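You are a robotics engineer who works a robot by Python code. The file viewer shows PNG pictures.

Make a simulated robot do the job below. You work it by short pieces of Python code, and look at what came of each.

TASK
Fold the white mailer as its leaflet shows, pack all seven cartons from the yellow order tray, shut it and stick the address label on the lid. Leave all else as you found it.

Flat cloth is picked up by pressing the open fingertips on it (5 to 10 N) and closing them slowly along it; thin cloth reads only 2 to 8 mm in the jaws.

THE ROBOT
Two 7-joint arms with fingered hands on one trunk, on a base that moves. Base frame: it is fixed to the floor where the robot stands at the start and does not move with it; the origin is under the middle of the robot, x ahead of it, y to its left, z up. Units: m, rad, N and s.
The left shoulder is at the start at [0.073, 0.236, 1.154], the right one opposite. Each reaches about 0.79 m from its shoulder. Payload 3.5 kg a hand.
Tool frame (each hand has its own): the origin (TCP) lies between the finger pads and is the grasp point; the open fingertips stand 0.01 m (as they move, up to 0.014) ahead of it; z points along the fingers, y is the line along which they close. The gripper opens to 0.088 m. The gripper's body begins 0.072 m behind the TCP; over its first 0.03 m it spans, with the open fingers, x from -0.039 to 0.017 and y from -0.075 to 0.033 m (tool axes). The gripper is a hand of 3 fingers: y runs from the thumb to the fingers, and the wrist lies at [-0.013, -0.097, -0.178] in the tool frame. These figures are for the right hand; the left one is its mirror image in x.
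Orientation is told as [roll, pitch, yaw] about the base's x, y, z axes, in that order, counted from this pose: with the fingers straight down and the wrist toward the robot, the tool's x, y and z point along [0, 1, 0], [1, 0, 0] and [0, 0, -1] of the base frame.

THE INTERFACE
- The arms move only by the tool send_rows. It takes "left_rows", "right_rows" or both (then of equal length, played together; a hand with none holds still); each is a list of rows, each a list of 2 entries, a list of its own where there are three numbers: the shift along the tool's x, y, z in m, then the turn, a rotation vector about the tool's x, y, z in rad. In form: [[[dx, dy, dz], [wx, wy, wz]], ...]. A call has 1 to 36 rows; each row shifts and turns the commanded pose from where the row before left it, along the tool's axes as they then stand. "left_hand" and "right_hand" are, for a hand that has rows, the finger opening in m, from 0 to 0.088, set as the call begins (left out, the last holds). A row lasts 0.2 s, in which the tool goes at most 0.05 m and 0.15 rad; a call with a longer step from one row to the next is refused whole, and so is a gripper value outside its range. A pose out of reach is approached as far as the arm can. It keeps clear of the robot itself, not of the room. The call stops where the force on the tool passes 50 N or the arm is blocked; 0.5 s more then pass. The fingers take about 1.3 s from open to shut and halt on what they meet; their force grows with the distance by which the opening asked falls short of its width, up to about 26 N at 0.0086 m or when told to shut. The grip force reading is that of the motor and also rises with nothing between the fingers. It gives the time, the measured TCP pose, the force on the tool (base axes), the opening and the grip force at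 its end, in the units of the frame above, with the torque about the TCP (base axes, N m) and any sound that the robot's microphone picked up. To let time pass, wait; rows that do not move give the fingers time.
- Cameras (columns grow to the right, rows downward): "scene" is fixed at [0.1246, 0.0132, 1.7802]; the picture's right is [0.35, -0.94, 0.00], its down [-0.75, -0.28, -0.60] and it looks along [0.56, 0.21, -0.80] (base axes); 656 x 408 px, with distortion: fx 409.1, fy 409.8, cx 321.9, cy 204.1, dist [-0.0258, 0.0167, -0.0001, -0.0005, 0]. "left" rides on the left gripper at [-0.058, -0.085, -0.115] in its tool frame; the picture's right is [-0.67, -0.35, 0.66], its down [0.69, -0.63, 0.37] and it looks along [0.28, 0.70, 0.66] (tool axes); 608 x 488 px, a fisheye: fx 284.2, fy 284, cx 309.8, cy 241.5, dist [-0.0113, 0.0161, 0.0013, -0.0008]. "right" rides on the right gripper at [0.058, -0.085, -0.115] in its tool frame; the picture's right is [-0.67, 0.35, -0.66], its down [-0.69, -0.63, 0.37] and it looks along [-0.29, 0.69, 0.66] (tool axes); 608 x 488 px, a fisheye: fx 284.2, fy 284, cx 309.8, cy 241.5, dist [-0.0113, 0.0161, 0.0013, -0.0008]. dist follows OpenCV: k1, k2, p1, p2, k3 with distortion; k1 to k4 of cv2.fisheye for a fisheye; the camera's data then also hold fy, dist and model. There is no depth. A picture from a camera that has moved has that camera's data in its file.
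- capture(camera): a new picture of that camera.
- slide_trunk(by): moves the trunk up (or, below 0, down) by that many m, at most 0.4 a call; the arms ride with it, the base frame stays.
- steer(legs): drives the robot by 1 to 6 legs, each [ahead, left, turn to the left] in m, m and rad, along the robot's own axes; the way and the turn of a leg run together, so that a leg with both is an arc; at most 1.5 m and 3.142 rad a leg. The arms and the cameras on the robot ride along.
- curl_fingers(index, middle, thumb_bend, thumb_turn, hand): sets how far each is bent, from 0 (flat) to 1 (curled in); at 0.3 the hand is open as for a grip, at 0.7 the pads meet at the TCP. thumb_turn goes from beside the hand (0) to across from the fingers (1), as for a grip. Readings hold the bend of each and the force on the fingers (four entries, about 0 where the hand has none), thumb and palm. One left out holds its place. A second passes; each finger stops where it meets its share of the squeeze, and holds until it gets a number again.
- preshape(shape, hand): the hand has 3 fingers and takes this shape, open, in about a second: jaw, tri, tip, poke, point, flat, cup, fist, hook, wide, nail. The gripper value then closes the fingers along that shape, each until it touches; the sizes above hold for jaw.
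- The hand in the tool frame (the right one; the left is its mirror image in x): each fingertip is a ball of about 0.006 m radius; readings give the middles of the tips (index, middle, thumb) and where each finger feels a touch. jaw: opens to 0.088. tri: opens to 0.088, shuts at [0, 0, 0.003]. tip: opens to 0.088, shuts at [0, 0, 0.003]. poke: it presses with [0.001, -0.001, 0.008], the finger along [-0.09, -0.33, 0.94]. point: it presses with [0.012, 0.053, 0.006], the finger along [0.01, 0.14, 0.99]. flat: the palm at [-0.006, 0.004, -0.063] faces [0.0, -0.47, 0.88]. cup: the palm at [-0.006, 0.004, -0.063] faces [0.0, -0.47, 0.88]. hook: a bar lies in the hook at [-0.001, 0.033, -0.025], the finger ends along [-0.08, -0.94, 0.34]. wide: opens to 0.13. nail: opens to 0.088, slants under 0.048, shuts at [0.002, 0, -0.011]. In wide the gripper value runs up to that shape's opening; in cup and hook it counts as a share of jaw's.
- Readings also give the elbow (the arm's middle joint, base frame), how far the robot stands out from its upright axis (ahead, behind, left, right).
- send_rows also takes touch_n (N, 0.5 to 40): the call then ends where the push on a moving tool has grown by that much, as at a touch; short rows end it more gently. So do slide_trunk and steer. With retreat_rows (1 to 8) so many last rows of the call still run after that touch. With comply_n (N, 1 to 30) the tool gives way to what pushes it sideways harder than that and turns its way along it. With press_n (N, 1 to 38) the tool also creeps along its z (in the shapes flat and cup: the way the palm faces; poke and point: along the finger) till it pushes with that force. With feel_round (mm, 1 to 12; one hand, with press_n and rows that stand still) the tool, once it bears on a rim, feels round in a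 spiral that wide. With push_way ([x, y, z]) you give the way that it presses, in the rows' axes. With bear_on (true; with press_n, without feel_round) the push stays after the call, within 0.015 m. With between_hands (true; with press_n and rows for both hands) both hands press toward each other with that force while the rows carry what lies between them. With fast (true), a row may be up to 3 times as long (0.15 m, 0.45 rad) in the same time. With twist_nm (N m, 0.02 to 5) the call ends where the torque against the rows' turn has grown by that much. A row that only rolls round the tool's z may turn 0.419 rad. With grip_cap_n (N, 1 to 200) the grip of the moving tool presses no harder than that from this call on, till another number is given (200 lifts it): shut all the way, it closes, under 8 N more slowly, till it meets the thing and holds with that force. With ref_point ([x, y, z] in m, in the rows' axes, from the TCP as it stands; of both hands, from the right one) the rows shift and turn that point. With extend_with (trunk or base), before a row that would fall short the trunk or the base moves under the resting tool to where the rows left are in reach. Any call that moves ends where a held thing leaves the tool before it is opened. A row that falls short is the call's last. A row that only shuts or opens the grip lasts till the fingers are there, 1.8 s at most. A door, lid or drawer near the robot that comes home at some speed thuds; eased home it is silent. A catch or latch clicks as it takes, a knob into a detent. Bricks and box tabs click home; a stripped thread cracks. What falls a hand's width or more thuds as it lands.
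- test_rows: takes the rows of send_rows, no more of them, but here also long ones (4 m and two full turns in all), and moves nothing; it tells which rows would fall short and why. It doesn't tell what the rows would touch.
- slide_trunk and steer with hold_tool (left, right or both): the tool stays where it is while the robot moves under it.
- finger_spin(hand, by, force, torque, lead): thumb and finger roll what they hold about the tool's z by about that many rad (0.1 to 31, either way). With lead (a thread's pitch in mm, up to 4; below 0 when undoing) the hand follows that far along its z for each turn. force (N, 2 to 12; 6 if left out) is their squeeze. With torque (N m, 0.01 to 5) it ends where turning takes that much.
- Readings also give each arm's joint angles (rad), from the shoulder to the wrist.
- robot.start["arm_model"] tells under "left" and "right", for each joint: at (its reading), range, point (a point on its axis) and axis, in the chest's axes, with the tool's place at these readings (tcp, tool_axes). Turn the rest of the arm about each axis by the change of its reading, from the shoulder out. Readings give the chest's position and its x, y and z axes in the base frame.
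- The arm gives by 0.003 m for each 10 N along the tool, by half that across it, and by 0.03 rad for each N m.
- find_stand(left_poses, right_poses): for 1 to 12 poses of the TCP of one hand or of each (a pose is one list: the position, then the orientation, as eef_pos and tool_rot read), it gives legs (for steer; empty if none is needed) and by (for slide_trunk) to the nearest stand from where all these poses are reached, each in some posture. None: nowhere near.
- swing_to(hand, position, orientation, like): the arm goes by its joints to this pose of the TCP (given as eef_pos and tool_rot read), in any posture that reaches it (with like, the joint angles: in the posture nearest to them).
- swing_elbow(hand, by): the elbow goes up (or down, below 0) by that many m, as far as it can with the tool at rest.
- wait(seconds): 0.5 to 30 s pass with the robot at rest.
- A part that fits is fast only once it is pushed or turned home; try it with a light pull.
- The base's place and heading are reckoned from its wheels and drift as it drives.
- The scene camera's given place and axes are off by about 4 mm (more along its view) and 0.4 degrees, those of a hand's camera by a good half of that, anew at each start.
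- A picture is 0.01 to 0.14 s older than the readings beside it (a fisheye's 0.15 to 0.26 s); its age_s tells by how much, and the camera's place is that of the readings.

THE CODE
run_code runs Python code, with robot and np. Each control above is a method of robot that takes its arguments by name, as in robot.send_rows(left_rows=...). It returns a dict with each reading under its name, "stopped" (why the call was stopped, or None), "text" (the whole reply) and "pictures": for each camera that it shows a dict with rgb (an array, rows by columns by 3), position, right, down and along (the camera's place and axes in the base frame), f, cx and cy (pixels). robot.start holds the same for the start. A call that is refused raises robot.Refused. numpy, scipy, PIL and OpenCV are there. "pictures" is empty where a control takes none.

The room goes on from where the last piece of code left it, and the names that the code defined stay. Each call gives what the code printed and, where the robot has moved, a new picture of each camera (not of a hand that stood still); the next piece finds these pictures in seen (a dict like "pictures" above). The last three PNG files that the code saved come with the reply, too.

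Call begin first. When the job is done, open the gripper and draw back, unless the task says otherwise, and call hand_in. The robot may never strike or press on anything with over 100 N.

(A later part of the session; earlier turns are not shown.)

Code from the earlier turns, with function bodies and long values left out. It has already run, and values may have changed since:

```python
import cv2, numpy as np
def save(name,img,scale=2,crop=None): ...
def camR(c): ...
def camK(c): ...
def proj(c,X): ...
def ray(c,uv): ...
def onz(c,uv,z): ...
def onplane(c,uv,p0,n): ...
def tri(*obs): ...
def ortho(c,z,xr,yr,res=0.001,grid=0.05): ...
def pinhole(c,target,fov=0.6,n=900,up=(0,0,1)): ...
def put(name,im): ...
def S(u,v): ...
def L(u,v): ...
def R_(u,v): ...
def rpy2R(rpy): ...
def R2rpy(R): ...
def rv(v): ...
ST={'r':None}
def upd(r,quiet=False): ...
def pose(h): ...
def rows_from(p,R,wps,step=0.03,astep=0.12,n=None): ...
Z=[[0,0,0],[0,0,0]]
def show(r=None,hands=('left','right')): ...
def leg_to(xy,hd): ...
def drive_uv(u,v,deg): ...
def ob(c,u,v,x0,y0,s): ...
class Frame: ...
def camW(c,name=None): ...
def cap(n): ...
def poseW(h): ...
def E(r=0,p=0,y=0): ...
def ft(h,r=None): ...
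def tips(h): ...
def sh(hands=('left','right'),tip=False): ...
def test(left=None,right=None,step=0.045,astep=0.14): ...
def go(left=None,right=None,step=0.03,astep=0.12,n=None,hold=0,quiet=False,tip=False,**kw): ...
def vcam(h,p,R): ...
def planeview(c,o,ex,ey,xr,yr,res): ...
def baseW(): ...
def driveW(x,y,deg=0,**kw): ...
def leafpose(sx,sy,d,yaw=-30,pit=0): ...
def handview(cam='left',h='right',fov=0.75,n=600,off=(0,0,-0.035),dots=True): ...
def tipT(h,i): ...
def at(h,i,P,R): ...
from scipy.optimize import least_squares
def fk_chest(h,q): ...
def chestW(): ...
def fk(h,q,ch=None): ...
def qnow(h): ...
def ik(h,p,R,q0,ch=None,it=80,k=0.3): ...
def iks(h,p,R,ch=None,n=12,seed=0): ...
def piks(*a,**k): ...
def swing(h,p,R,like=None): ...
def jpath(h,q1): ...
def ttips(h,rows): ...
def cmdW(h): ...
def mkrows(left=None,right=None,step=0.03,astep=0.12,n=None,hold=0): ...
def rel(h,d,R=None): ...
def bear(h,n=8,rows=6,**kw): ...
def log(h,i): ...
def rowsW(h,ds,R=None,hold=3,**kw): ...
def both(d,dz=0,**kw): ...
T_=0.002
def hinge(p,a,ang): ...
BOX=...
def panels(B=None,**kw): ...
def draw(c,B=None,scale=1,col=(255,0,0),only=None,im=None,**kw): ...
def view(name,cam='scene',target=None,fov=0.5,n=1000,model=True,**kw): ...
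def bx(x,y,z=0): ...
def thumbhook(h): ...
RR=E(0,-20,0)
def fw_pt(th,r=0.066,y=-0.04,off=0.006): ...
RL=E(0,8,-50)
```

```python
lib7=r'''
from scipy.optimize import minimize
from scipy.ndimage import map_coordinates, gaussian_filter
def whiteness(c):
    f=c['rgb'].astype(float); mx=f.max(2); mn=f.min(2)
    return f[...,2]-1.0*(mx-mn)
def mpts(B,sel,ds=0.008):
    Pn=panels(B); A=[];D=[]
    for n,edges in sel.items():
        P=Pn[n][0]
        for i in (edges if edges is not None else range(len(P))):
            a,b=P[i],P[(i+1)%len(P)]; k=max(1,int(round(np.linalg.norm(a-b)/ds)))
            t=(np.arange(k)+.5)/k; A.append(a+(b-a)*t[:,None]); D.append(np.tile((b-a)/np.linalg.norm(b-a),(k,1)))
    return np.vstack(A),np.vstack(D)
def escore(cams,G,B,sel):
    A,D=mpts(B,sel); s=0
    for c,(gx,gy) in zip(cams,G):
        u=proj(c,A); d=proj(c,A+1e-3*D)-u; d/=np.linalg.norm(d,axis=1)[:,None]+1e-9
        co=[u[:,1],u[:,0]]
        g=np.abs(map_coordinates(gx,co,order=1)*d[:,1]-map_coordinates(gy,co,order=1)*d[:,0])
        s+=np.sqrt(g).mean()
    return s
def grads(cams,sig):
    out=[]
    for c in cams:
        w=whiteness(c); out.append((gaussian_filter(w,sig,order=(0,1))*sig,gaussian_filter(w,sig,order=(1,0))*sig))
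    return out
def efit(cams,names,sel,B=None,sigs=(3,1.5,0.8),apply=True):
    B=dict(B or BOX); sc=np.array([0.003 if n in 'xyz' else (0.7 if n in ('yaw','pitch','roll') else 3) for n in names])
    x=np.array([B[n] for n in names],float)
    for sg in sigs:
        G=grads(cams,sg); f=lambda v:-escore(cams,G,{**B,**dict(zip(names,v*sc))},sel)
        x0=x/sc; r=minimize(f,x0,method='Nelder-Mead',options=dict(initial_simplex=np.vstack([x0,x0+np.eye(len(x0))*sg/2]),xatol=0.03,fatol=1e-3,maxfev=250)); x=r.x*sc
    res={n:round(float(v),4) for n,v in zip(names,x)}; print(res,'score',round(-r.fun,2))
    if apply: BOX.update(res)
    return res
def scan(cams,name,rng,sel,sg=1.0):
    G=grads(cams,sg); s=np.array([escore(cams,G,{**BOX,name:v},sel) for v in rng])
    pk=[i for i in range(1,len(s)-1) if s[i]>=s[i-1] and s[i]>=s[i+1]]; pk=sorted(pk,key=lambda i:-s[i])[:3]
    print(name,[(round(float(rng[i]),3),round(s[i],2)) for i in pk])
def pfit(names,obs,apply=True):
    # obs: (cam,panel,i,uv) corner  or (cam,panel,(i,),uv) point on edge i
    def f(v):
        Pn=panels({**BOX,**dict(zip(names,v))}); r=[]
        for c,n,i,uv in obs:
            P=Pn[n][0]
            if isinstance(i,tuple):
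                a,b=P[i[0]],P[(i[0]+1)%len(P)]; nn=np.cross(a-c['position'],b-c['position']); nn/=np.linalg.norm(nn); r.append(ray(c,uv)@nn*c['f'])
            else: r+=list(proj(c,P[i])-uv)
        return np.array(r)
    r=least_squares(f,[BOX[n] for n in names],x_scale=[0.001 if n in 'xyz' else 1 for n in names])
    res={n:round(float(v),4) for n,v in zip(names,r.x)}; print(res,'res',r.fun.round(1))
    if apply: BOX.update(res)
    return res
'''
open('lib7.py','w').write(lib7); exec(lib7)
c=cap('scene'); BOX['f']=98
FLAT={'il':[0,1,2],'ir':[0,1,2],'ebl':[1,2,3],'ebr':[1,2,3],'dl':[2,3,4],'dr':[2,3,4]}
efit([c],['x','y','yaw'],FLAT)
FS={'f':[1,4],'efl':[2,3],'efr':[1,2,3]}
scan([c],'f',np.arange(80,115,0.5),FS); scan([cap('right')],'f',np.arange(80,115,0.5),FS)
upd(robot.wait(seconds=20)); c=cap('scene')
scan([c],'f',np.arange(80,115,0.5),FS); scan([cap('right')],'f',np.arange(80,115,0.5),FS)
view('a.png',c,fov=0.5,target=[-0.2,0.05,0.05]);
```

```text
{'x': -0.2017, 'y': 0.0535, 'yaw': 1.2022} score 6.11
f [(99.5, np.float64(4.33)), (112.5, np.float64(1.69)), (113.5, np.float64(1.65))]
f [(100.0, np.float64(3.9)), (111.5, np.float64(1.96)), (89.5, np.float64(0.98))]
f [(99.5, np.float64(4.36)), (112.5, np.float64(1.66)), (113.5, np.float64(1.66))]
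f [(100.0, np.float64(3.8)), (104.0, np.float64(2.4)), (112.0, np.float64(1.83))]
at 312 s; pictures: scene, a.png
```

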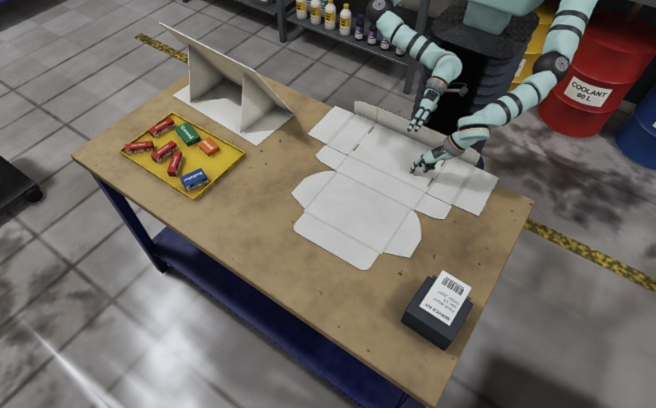

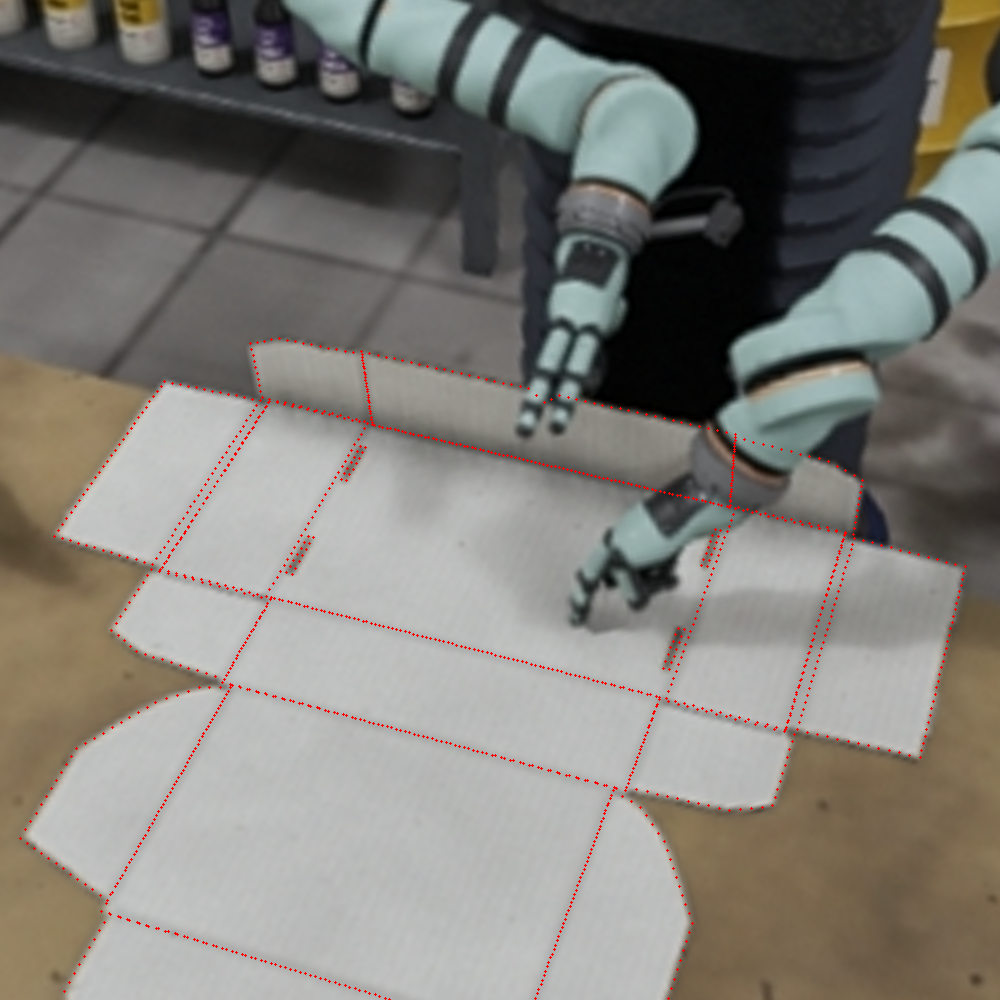

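```python
lib8=r'''
TIPS={'point':[[0.0118,0.0528,-0.0004],[-0.008,-0.006,-0.048],[0.015,0.025,-0.023]],
      'jaw':[[0.005,0.049,0.002],[-0.009,0.05,0.003],[0,-0.05,0.001]],
      'shut':[[0.005,0.006,0.003],[-0.009,0.006,0.003],[0,-0.007,0.003]],
      'thook':[[0.0096,0.081,-0.021],[-0.009,0.0885,-0.0165],[0,-0.030,-0.011]]}
KNEE={'point':[[0.009,0.044,-0.031],[-0.01,0.024,-0.024],[0.005,-0.035,-0.045],[0.01,0.0,-0.025]],
      'jaw':[[0.004,0.042,-0.03],[-0.01,0.046,-0.032],[0,-0.039,-0.045],[0,-0.048,-0.018]],
      'shut':[[0.004,0.028,-0.026],[-0.01,0.03,-0.027],[0,-0.03,-0.042],[0,-0.022,-0.014]],
      'thook':[[0.007,0.058,-0.042],[-0.01,0.06,-0.042],[0,-0.042,-0.048],[0,-0.051,-0.02]]}
def mir(h,P): 
    P=np.array(P,float); return P*[-1,1,1] if h=='left' else P
def caps(h,p,R,shape,q=None,ch=None):
    t=np.array(TIPS[shape]); k=np.array(KNEE[shape])
    L=[('index',[0.003,0.025,-0.068],k[0],0.007),('index',k[0],t[0],0.0065),('middle',[-0.012,0.025,-0.068],k[1],0.007),('middle',k[1],t[1],0.0065),
       ('thumb',[0.003,-0.028,-0.082],k[2],0.012),('thumb',k[2],k[3],0.007),('thumb',k[3],t[2],0.0065),
       ('palm',[0.003,0.02,-0.07],[0.0,-0.04,-0.105],0.013),('palm',[-0.012,0.02,-0.07],[-0.02,-0.04,-0.105],0.013),
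       ('wrist',[-0.013,-0.062,-0.132],[-0.013,-0.097,-0.178],0.04),
       ('cam',[0.061,-0.093,-0.122],[0.061,-0.093,-0.123],0.02),('cam',[0.061,-0.093,-0.125],[0.01,-0.06,-0.125],0.008)]
    out=[(n,p+R@mir(h,a),p+R@mir(h,b),r) for n,a,b,r in L]
    if q is not None:
        P=fk(h,q,ch)[2]; a4=P[4]; u=(P[5]-P[4]); u/=np.linalg.norm(u)
        out+=[('fore',P[5],P[4],0.047),('fore',P[4],P[3],0.05),('upper',P[3],P[1],0.06)]
    return out
def spheres(C,ds=0.008):
    N=[];X=[];Rr=[]
    for n,a,b,r in C:
        k=max(2,int(np.linalg.norm(a-b)/max(ds,r/2))+1)
        X.append(a+(b-a)*np.linspace(0,1,k)[:,None]); N+=[n]*k; Rr+=[r]*k
    return np.array(N),np.vstack(X),np.array(Rr)
def dpoly(X,P):
    n=np.cross(P[1]-P[0],P[2]-P[0]); 
    if np.linalg.norm(n)<1e-9: n=np.cross(P[1]-P[0],P[3]-P[0])
    n/=np.linalg.norm(n); e1=(P[1]-P[0])/np.linalg.norm(P[1]-P[0]); e2=np.cross(n,e1)
    Q=np.c_[(P-P[0])@e1,(P-P[0])@e2].astype(np.float32)*1000; Y=np.c_[(X-P[0])@e1,(X-P[0])@e2]*1000
    d2=np.array([max(0,-cv2.pointPolygonTest(Q,(float(y[0]),float(y[1])),True)) for y in Y])/1000
    return np.hypot(d2,(X-P[0])@n)
OBST={'leaflet':np.array([[-0.162,-0.342,0],[-0.01,-0.35,0.27],[-0.03,-0.76,0.27],[-0.185,-0.755,0]]),
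      'disp':np.array([[0.13,0.3,0.08],[0.29,0.3,0.08],[0.29,0.44,0.08],[0.13,0.44,0.08]]),
      'table':np.array([[-0.27,-0.83,0],[0.41,-0.83,0],[0.41,0.48,0],[-0.27,0.48,0]])}
def clear(h,p,R,shape,q=None,B=None,thr=0.02,ch=None,**kw):
    N,X,Rr=spheres(caps(h,np.array(p),R,shape,q,ch)); out={}
    polys={n:v[0] for n,v in panels(B,**kw).items() if not n.startswith('slot')}; polys.update(OBST)
    for n,P in polys.items():
        d=dpoly(X,P)-Rr
        for nm in set(N):
            m=d[N==nm].min()
            if m<thr: out[str(nm)+'-'+n]=int(round(m*1000))
    return dict(sorted(out.items(),key=lambda kv:kv[1]))
def hh(a,b):
    Na,Xa,Ra=spheres(caps(*a)); Nb,Xb,Rb=spheres(caps(*b))
    D=np.linalg.norm(Xa[:,None]-Xb[None],axis=2)-Ra[:,None]-Rb[None]; i,j=np.unravel_index(D.argmin(),D.shape); return str(Na[i]),str(Nb[j]),int(round(D.min()*1000))
def atS(h,shape,i,P,R): return (np.array(P,float)-R@mir(h,TIPS[shape][i]),R)
def chest_at(x,y,deg=0,dz=0):
    c,C=chestW(); bxw,byw,bd=baseW(); Rz=rv([0,0,np.radians(deg-bd)])
    return np.array([x,y,0])+Rz@(c-[bxw,byw,0])+[0,0,dz],Rz@C
def plan(h,poses,shape,states=None,ch=None,q0=None,thr=0.015):
    q=qnow(h) if q0 is None else q0; qs=[]
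    for i,(p,R) in enumerate(poses):
        q,e,m=ik(h,p,R,q,ch,it=50); qs.append(q)
        print(h,i,'q',q.round(1),'err %.3f m %.2f'%(e,m),clear(h,p,R,shape,q,thr=thr,ch=ch,**(states[i] if states else {})))
    return qs
'''
open('lib8.py','w').write(lib8); exec(lib8)
BOX['f']=99.5
def tilt_state(th):
    # floor turned up by th about the back crease, back wall flat on the table
    t=np.radians(th); c=bx(0.092,0,0); o=c+rv([0,0,np.radians(BOX['yaw'])])@np.array([-0.092*np.cos(t),0,0.092*np.sin(t)])
    return dict(x=o[0],y=o[1],z=o[2],pitch=th,b=th)
def ppt(n,x,y,dz=0,**kw):
    return (panels(**kw)[n][1]@np.array([x,y,T_/2+dz,1]))[:3]
ch=chest_at(-0.64,0.055)
RL=E(0,5,-98)+0; RL=E(0,5,BOX['yaw']-98)
hl=atS('left','point',0,bx(0.092+0.028,0.09,0.007),RL)
ql=plan('left',[hl]*3,'point',[tilt_state(t) for t in (0,45,58)],ch)
ths=(0,20,40,58)
pr=[(ppt('f',-0.092-0.064,0.035,**tilt_state(t)),E(0,0+t*0.75,BOX['yaw'])) for t in ths]
qr=plan('right',pr,'shut',[tilt_state(t) for t in ths],ch)
print([hh(('left',*hl,'point',ql[0],ch),('right',*p,'shut',q,ch)) for p,q in zip(pr,qr)])
```

```text
left 0 q [ 1.2  0.2 -0.3  0.   1.6 -1.5 -1.4] err 0.019 m 0.00 {'index-b': -1, 'index-table': 0}
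left 1 q [ 1.2  0.2 -0.1  0.   1.4 -1.5 -1.4] err 0.018 m 0.00 {'index-b': 0, 'index-table': 0}
left 2 q [ 1.2  0.2  0.1  0.   1.2 -1.5 -1.4] err 0.018 m 0.00 {'index-b': 0, 'index-table': 0, 'fore-efl': 9}
Traceback (most recent call last):
  File "code46", line 77, in <module>
    pr=[(ppt('f',-0.092-0.064,0.035,**tilt_state(t)),E(0,0+t*0.75,BOX['yaw'])) for t in ths]
         ~~~^^^^^^^^^^^^^^^^^^^^^^^^^^^^^^^^^^^^^^^^
TypeError: ppt() got multiple values for argument 'x'
at 312 s; pictures: none, as the robot has not moved
```

```python
def ppt(n,px,py,dz=0,**kw):
    return (panels(**kw)[n][1]@np.array([px,py,T_/2+dz,1]))[:3]
ch=chest_at(-0.62,0.14,-20)
ql=plan('left',[hl]*3,'point',[tilt_state(t) for t in (0,45,58)],ch)
pr=[(ppt('f',-0.092-0.064,0.035,**tilt_state(t)),E(0,0+t*0.75,BOX['yaw'])) for t in ths]
qr=plan('right',pr,'shut',[tilt_state(t) for t in ths],ch)
print([hh(('left',*hl,'point',ql[0],ch),('right',*p,'shut',q,ch)) for p,q in zip(pr,qr)])
print(fk('left',ql[0],ch)[2][3:]); print([fk('right',q,ch)[2][3].round(2) for q in qr])
```

```text
left 0 q [ 0.6  0.6 -0.5  1.1  1.7 -1.5 -0.8] err 0.000 m 1.02 {'index-b': -1, 'index-table': 0}
left 1 q [ 0.6  0.6 -0.4  1.1  1.7 -1.5 -0.8] err 0.000 m 0.98 {'index-b': 0, 'index-table': 0}
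left 2 q [ 0.6  0.6 -0.4  1.1  1.7 -1.6 -0.7] err 0.000 m 0.96 {'index-b': 0, 'index-table': 0, 'fore-il': 9}
right 0 q [ 0.7  0.2 -1.2  1.9  0.7 -1.8  1.7] err 0.000 m 0.61 {'thumb-f': 0, 'index-f': 0, 'middle-f': 0}
right 1 q [ 1.2  0.3 -1.3  1.7  1.4 -1.8  1.8] err 0.000 m 0.70 {'thumb-f': 0, 'index-f': 0, 'middle-f': 0}
right 2 q [ 1.5  0.2 -1.3  1.3  1.8 -1.7  1.5] err 0.000 m 0.60 {'thumb-f': -1, 'index-f': 0, 'middle-f': 0}
right 3 q [ 1.6 -0.3 -0.8  0.1  1.7 -1.9  0.9] err 0.006 m 0.06 {'thumb-f': -1, 'index-f': 0, 'middle-f': 0}
[('index', 'index', 179), ('palm', 'index', 156), ('palm', 'index', 131), ('palm', 'index', 113)]
[[-0.2859  0.423   0.2428]
 [-0.201   0.3883  0.2146]
 [-0.0434  0.2759  0.1968]
 [-0.0468  0.2469  0.1502]]
[array([-0.5 , -0.19,  0.2 ]), array([-0.4 , -0.19,  0.33]), array([-0.37, -0.15,  0.39]), array([-0.38,  0.01,  0.42])]
at 312 s; pictures: none, as the robot has not moved
```

```python
go(left=[rel('left',[0,0,0.02]),([-0.30,0.24,0.17],E(0,5,-45))],right=[rel('right',[-0.01,0,0.06]),([-0.36,-0.05,0.19],E(0,0,0))],quiet=True)
upd(robot.preshape(shape='jaw',hand='right'))
driveW(-0.615,0.125,-15)
upd(robot.send_rows(right_rows=[Z]*8,right_hand=0.04))
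sh(); print(qnow('left'),qnow('right'))
def recal(cams=('left','right'),sel=None,names=('x','y','yaw')):
    out=[]
    for k in cams:
        c=cap(k); print(k,end=' '); out.append(efit([c],list(names),sel,apply=False))
    return out
ALL={'il':[0,1,2],'ir':[0,1,2],'ebl':[1,2,3],'ebr':[1,2,3],'dl':[2,3,4],'dr':[2,3,4],'tuck':[0,3,6],'slotl1':[0,2],'slotr1':[0,2],'slotl-1':[0,2],'slotr-1':[0,2]}
recal(('scene','left','right'),ALL)
put('a.png',np.hstack([draw(cap('left'),scale=1.5),draw(cap('right'),scale=1.5)]))
```

```text
base [ -0.615   0.126 -14.591]
left p [-0.1073  0.1839  0.1707] rpy [ -0.2   5.  -59.9] F [ 1.1 -0.1  0.2] w 0.0809 g 0.1 ff [0.0, 0.0, 0.0, 0.0, 0.0, 0.1] elb [-0.28  0.51  0.33]
right p [-0.238  -0.0829  0.1892] rpy [ -0.1   0.2 -14.9] F [ 0.9 -0.9  0.4] w 0.0402 g 0.1 ff [0.0, 0.0, 0.0, 0.0, 0.0, 0.0] elb [-0.45 -0.33  0.34]
[ 0.798  0.995 -0.74   1.868  1.564 -1.347  0.48 ] [ 1.014  0.824 -1.063  2.231  1.288 -2.026  2.122]
scene {'x': -0.2026, 'y': 0.0533, 'yaw': 1.2207} score 5.62
left {'x': -0.2022, 'y': 0.0528, 'yaw': 1.0579} score 4.65
right {'x': -0.1996, 'y': 0.0534, 'yaw': 1.0932} score 4.47
at 321 s; pictures: scene, right, left, a.png
```

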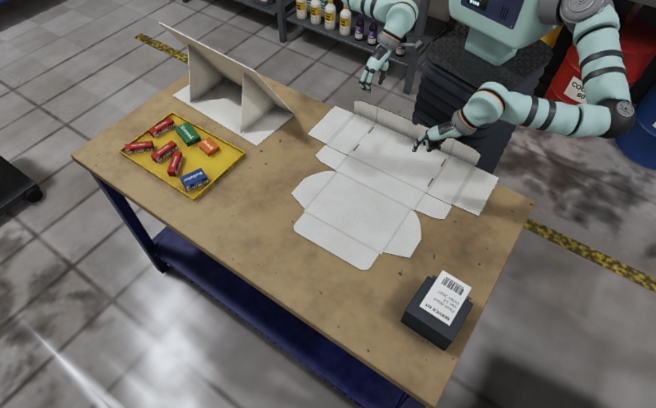

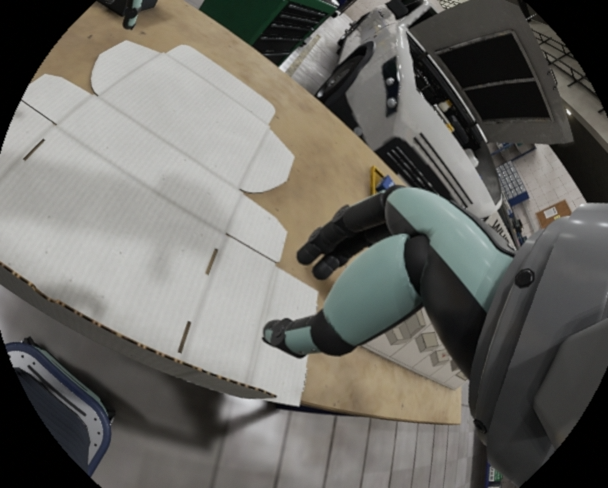

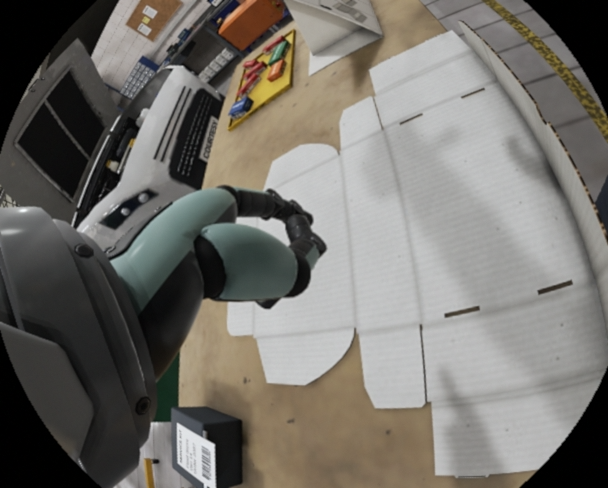

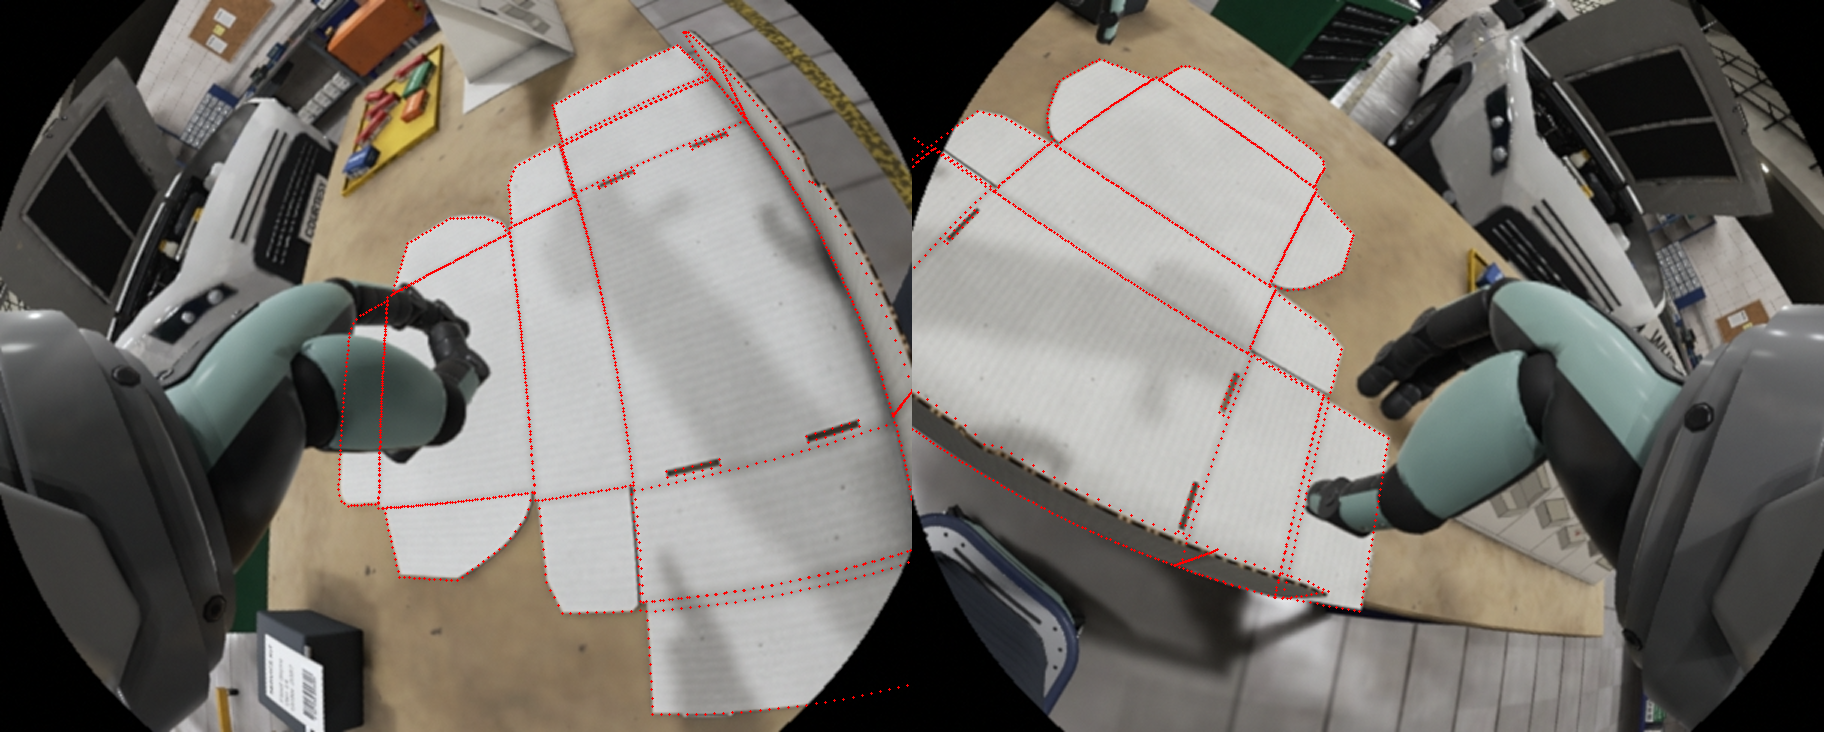

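```python
BOX.update(x=-0.2015,y=0.053,yaw=1.1,f=98)
RL=E(0,5,-96)
P=bx(0.092+0.028,0.09,0)
tl=[at('left',0,P+[0,0,0.10],RL),at('left',0,P+[0,0,0.012],RL)]
g=ppt('f',-0.092-0.063,0.035); print(g)
RR=E(0,0,BOX['yaw'])
tr=[(g+[0,0,0.07],RR),(g+[0,0,0.003],RR)]
test(left=tl,right=tr)
go(left=tl,right=tr,hold=2,tip=True); print(qnow('left'),qnow('right'))
bear('left',15,rows=10)
r=upd(robot.send_rows(right_rows=[Z]*8,right_hand=0.0,grip_cap_n=15)); sh(['right'],True)
view('a.png',fov=0.5,target=[-0.2,0.05,0.05]);
```

```text
[-0.2854  0.0864  0.0634]
every row is in reach
left p [-0.066   0.1957  0.0175] rpy [  0.1   4.9 -96.1] F [-0.4  0.1 -0.1] w 0.0809 g 0.1 ff [0.0, 0.0, 0.0, 0.0, 0.1, 0.1] elb [-0.28  0.43  0.26]
   tips [[-0.0837, 0.1459, 0.0132], [-0.0579, 0.1968, 0.0655], [-0.0841, 0.1703, 0.0382]]
right p [-0.2864  0.0863  0.0662] rpy [-0.1  0.   1.1] F [ 0.2 -0.   0.9] w 0.0402 g 0.2 ff [0.0, 0.1, 0.1, 0.0, 0.1, 0.0] elb [-0.42 -0.21  0.26]
   tips [[-0.2597, 0.0911, 0.0627], [-0.2601, 0.0777, 0.0633], [-0.3133, 0.0857, 0.0636]]
[ 0.761  0.653 -0.726  1.108  1.862 -1.361 -0.78 ] [ 0.948  0.351 -1.447  1.993  0.864 -1.901  2.128]
left p [-0.0671  0.1952  0.0107] rpy [ -0.2   3.3 -96.2] F [ 0.5  4.8 14.5] w 0.0 g 0.1 ff [14.4, 0.0, 0.0, 0.0, 0.0, 0.1] elb [-0.29  0.42  0.26]
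   tips [[-0.0843, 0.143, 0.007], [-0.0587, 0.1976, 0.0586], [-0.0851, 0.1705, 0.0323]]
   > left_touch: [[-0.0126, 0.0561, 0.0036], -, -]
right p [-0.2877  0.0875  0.0662] rpy [-0.1 -0.1  1.1] F [-1.3  0.8 -0.2] w 0.0 g 15.0 ff [9.9, 4.3, 0.0, 0.1, 14.5, 0.0] elb [-0.42 -0.21  0.26]
   tips [[-0.286, 0.0914, 0.0634], [-0.2843, 0.0789, 0.0636], [-0.2955, 0.0878, 0.0649]]
   > left_touch: [[-0.0111, 0.0566, 0.0044], -, -]
   > right_touch: [[0.0041, -0.0012, 0.0029], [-0.0084, -0.0014, 0.002], [0.0, -0.0045, 0.0023]]
at 331 s; pictures: scene, right, left, a.png
```

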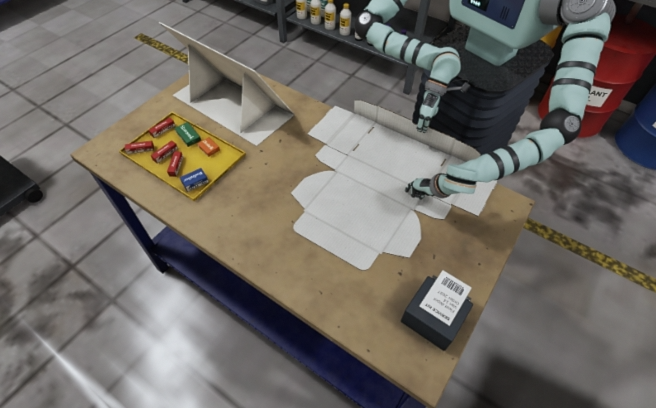

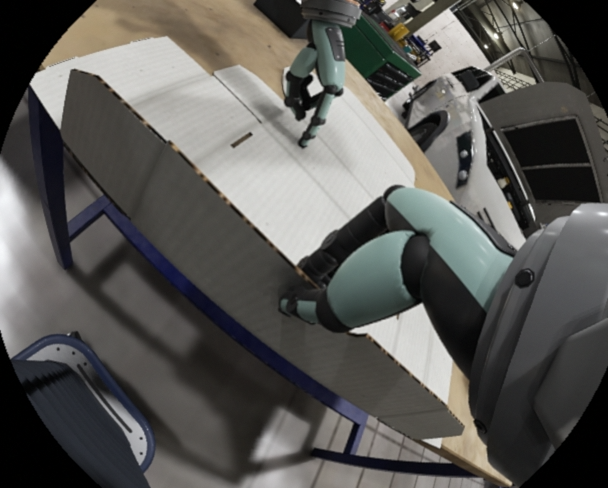

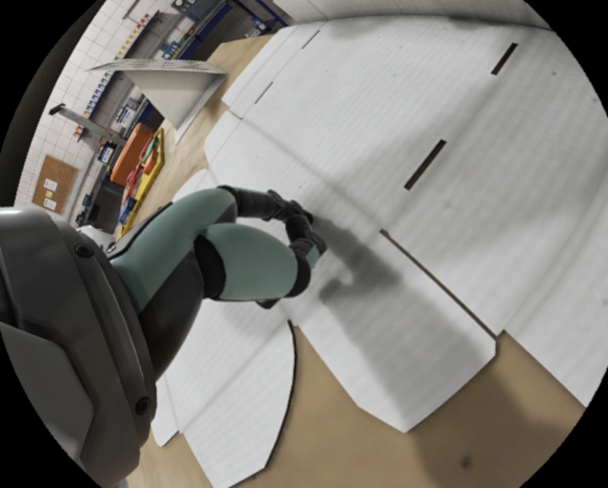

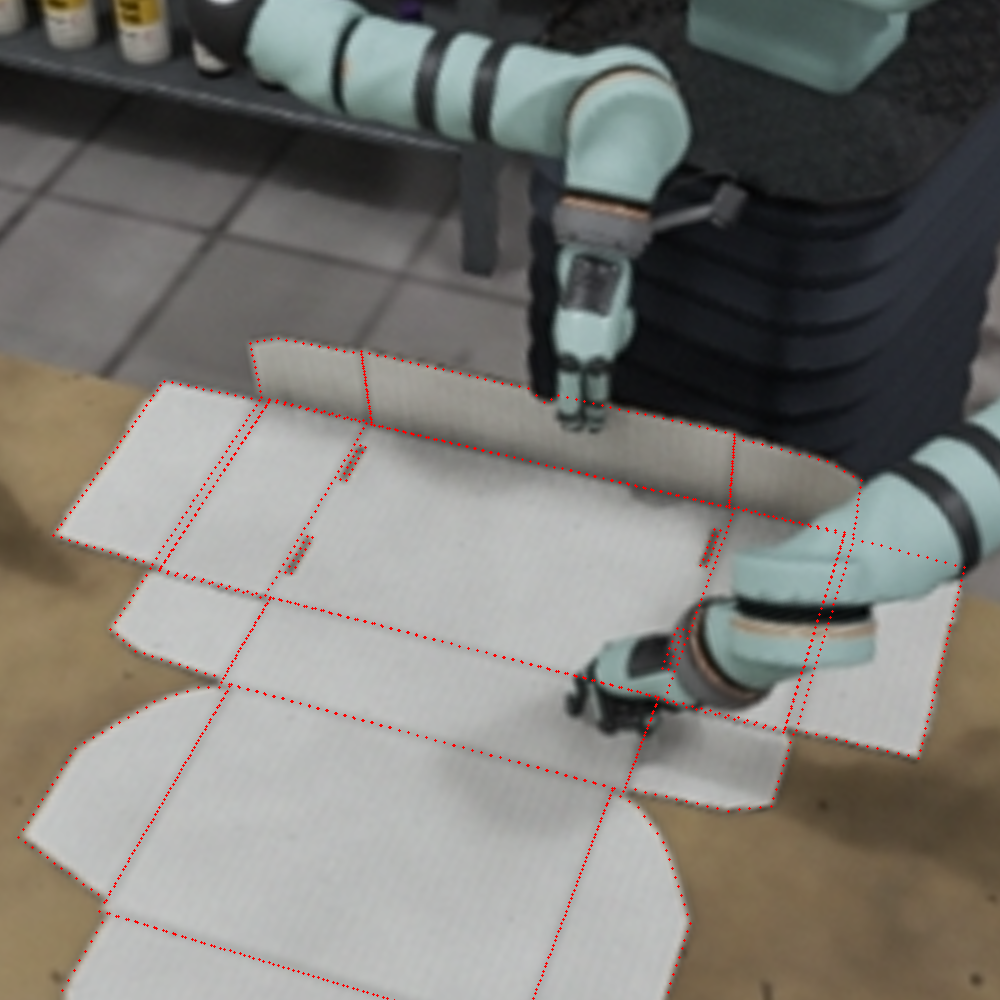

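```python
g0,Rg0=cmdW('right'); hc=bx(0.092,0.035,0.001); ay=rv([0,0,np.radians(BOX['yaw'])])@np.array([0,1.,0])
def liftp(t,k=0.6): return (hc+rv(ay*np.radians(t))@(g0-hc), rv(ay*np.radians(t*k))@Rg0)
test(right=[liftp(t) for t in (20,40,50,58)])
for t0,t1 in ((0,20),(20,40)):
    go(right=[liftp(t) for t in np.arange(t0+2,t1+1,2)],n=1,hold=3); print('   left',ft('left').round(1),tips('left')[0],ST['r']['left_finger forces'])
view('a.png',fov=0.6,target=[-0.15,0.07,0.08],**tilt_state(40));
print(clear('left',*poseW('left'),'point',qnow('left'),thr=0.03,**tilt_state(57)))
```

```text
every row is in reach
right p [-0.2529  0.0852  0.1225] rpy [ 0.1 12.1  1.1] F [-2.8 -0.1 -1.7] w 0.0 g 15.7 ff [10.3, 4.4, 0.0, 0.1, 16.2, 0.1] elb [-0.38 -0.2   0.3 ]
   > left_touch: [[-0.0123, 0.057, 0.0041], -, -]
   > right_touch: [[0.0039, -0.0007, 0.0019], [-0.0087, 0.0, 0.0024], [0.0001, -0.0041, 0.0038]]
   left [-0.   3.5 14.4] [-0.0819  0.143   0.009 ] [15.0, 0.0, 0.0, 0.0, 0.0, 0.0]
right p [-0.2031  0.0873  0.1652] rpy [-0.1 24.2  1.3] F [-3.2 -1.1  0.7] w 0.0 g 15.3 ff [11.3, 3.4, 0.0, 0.1, 17.4, 0.1] elb [-0.36 -0.17  0.34]
   > left_touch: [[-0.0129, 0.0568, 0.0041], -, -]
   > right_touch: [[0.0041, 0.0006, -0.0012], [-0.0097, -0.0001, 0.002], [-0.0007, -0.004, 0.0032]]
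   left [ 1.2  0.5 13.9] [-0.0817  0.1424  0.0091] [14.3, 0.0, 0.0, 0.0, 0.1, 0.1]
{'index-b': 2, 'index-table': 3, 'index-floor': 23, 'thumb-b': 26, 'middle-b': 27, 'thumb-table': 27, 'middle-table': 27, 'fore-efl': 29, 'thumb-ebl': 29}
at 336 s; pictures: scene, right, left, a.png
```

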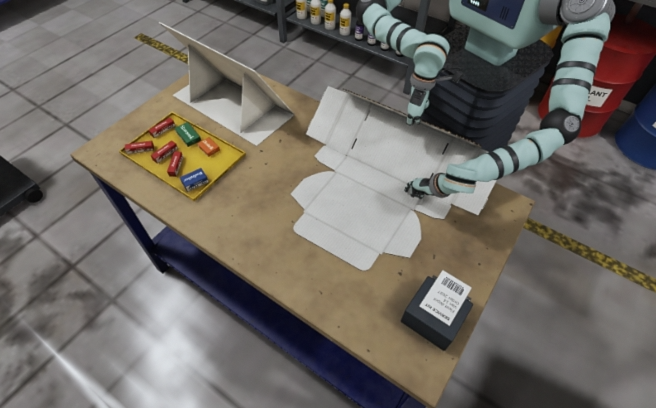

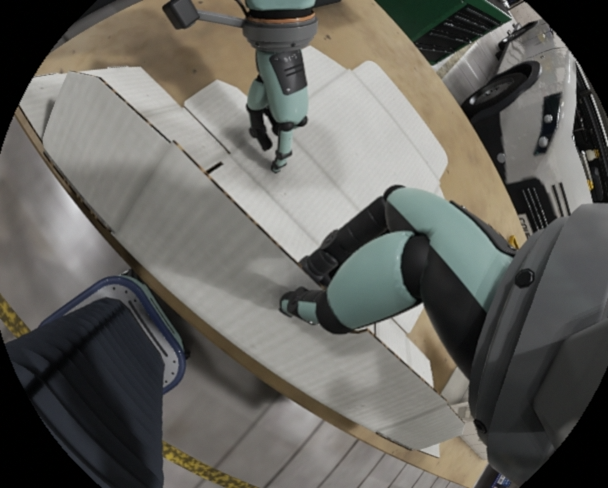

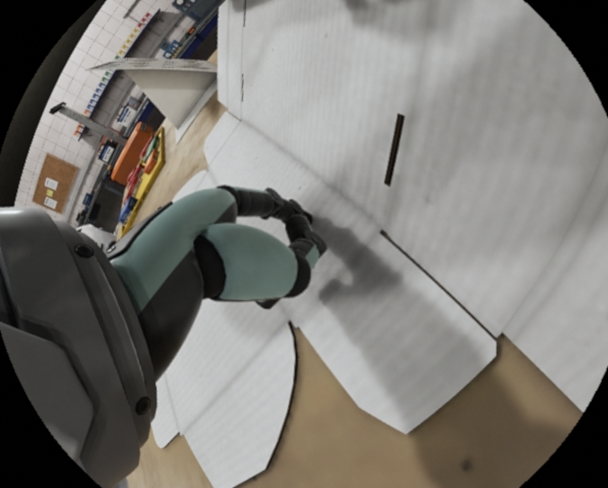

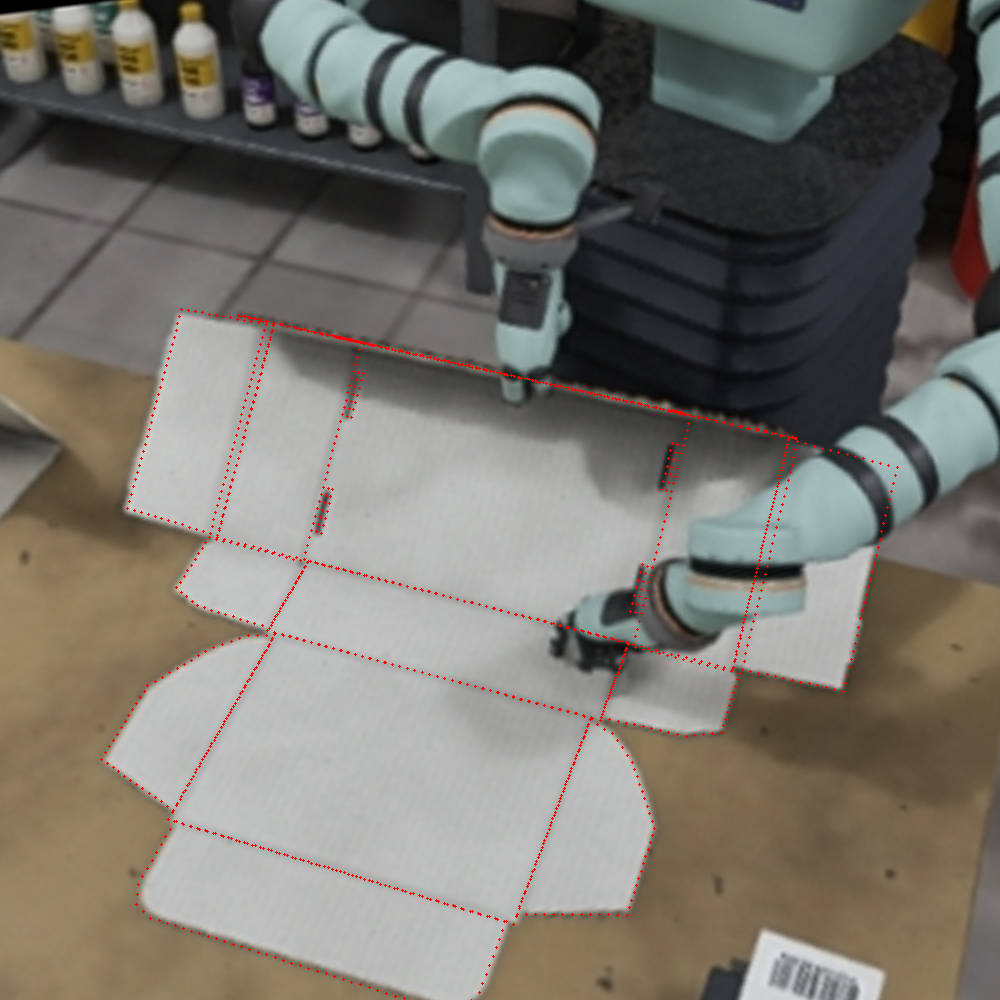

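```python
print(clear('left',*poseW('left'),'point',qnow('left'),thr=0.025,**tilt_state(64)))
test(right=[liftp(t,0.55) for t in (50,58,64)])
for t0,t1 in ((40,54),(54,64)):
    go(right=[liftp(t,0.6-0.05*(t-40)/24) for t in np.arange(t0+2,t1+1,2)],n=1,hold=4); print('   left',ft('left').round(1),tips('left')[0],ST['r']['left_finger forces'])
view('a.png',fov=0.6,target=[-0.15,0.07,0.08],**tilt_state(64));
go(right=[liftp(t,0.55) for t in np.arange(62,33,-2)],n=1,hold=4)
```

```text
{'index-b': 2, 'index-table': 3, 'fore-efl': 13, 'fore-il': 20, 'index-floor': 23}
every row is in reach
right p [-0.1606  0.0884  0.1806] rpy [ 0.  31.3  1.2] F [-3.1 -1.3  1. ] w 0.0 g 15.2 ff [10.0, 4.1, 0.1, 0.0, 16.8, 0.0] elb [-0.34 -0.14  0.36]
   > left_touch: [[-0.013, 0.0569, 0.0046], -, -]
   > right_touch: [[0.0059, 0.0054, -0.0089], [-0.008, 0.0004, 0.0023], [-0.001, -0.005, 0.0037]]
   left [ 3.1  1.4 15.7] [-0.0806  0.1412  0.0081] [14.6, 0.1, 0.0, 0.0, 0.0, 0.0]
right p [-0.1282  0.0873  0.1876] rpy [-0.2 35.4  0.6] F [-3.8 -5.5  3.8] w 0.0 g 15.1 ff [16.7, 2.4, 0.0, 0.0, 23.0, 0.1] elb [-0.34 -0.09  0.38]
   > left_touch: [[-0.0132, 0.0564, 0.0048], -, -]
   > right_touch: [[0.0102, 0.0027, -0.0069], [-0.0102, -0.002, 0.0015], [-0.0003, -0.0082, 0.0046]]
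   left [ 2.7  3.2 13.5] [-0.0818  0.1411  0.008 ] [14.7, 0.0, 0.0, 0.1, 0.1, 0.1]
right p [-0.2203  0.0859  0.1545] rpy [ 0.1 19.3  1.2] F [-0.9 -1.6  0.3] w 0.0 g 14.8 ff [14.0, 2.7, 0.1, 0.0, 16.7, 0.1] elb [-0.36 -0.19  0.33]
   > left_touch: [[-0.0123, 0.0566, 0.0042], -, -]
   > right_touch: [[0.0053, 0.0003, -0.0087], [-0.0092, -0.0017, 0.0011], [0.0006, -0.0057, 0.0044]]
at 345 s; pictures: scene, right, a.png
```

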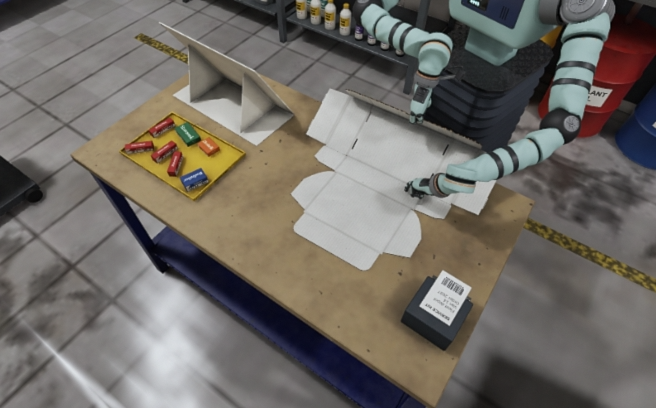

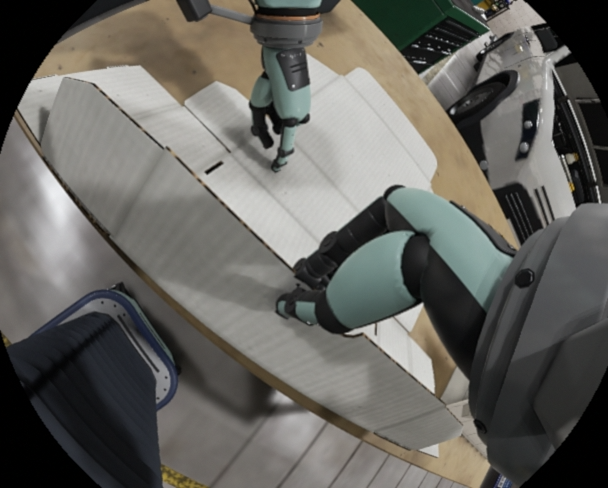

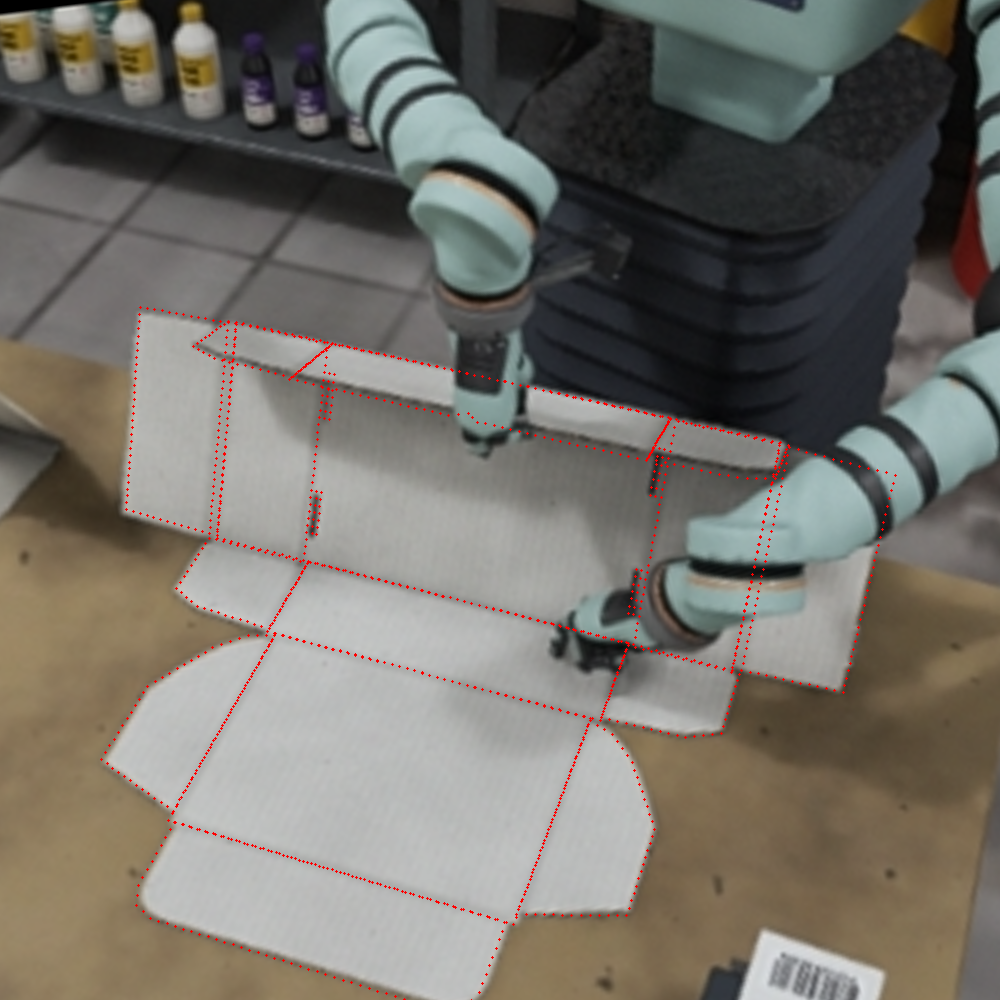

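```python
go(left=[rel('left',[0,0,0.01]),rel('left',[0.0,0.03,0.12]),([-0.12,0.27,0.20],E(0,5,-80))],step=0.015,quiet=True)
go(right=[liftp(t,0.55) for t in np.arange(32,-1,-2)],n=1,hold=4)
c=cap('scene'); BOX.update(b=30)
efit([c],['x','y','yaw'],{'il':[0,1,2],'ir':[0,1,2],'slotl1':[0,2],'slotr1':[0,2],'slotl-1':[0,2],'slotr-1':[0,2]})
LIDS={'dl':[2,3,4],'dr':[2,3,4],'tuck':[0,1,2,3,4,5,6]}
scan([c],'b',np.arange(0,50,0.5),LIDS); scan([c],'b',np.arange(0,50,0.5),{'ebl':[1,2,3],'ebr':[1,2,3]})
view('a.png',c,fov=0.6,target=[-0.1,0.07,0.08]);
```

```text
right p [-0.2837  0.0862  0.0676] rpy [-0.2 -0.1  1.1] F [ 0.6 -0.6  6.5] w 0.0 g 15.5 ff [8.6, 9.0, 0.0, 0.0, 17.1, 0.0] elb [-0.42 -0.21  0.26]
   > right_touch: [[0.006, 0.0003, 0.0031], [-0.0109, -0.0002, 0.0029], [0.0004, -0.0035, 0.0017]]
{'x': -0.1934, 'y': 0.0542, 'yaw': 0.9265} score 4.87
b [(25.5, np.float64(6.57)), (39.5, np.float64(1.93)), (33.5, np.float64(1.88))]
b [(26.0, np.float64(6.16)), (15.5, np.float64(3.19)), (36.0, np.float64(2.79))]
at 353 s; pictures: scene, right, left, a.png
```

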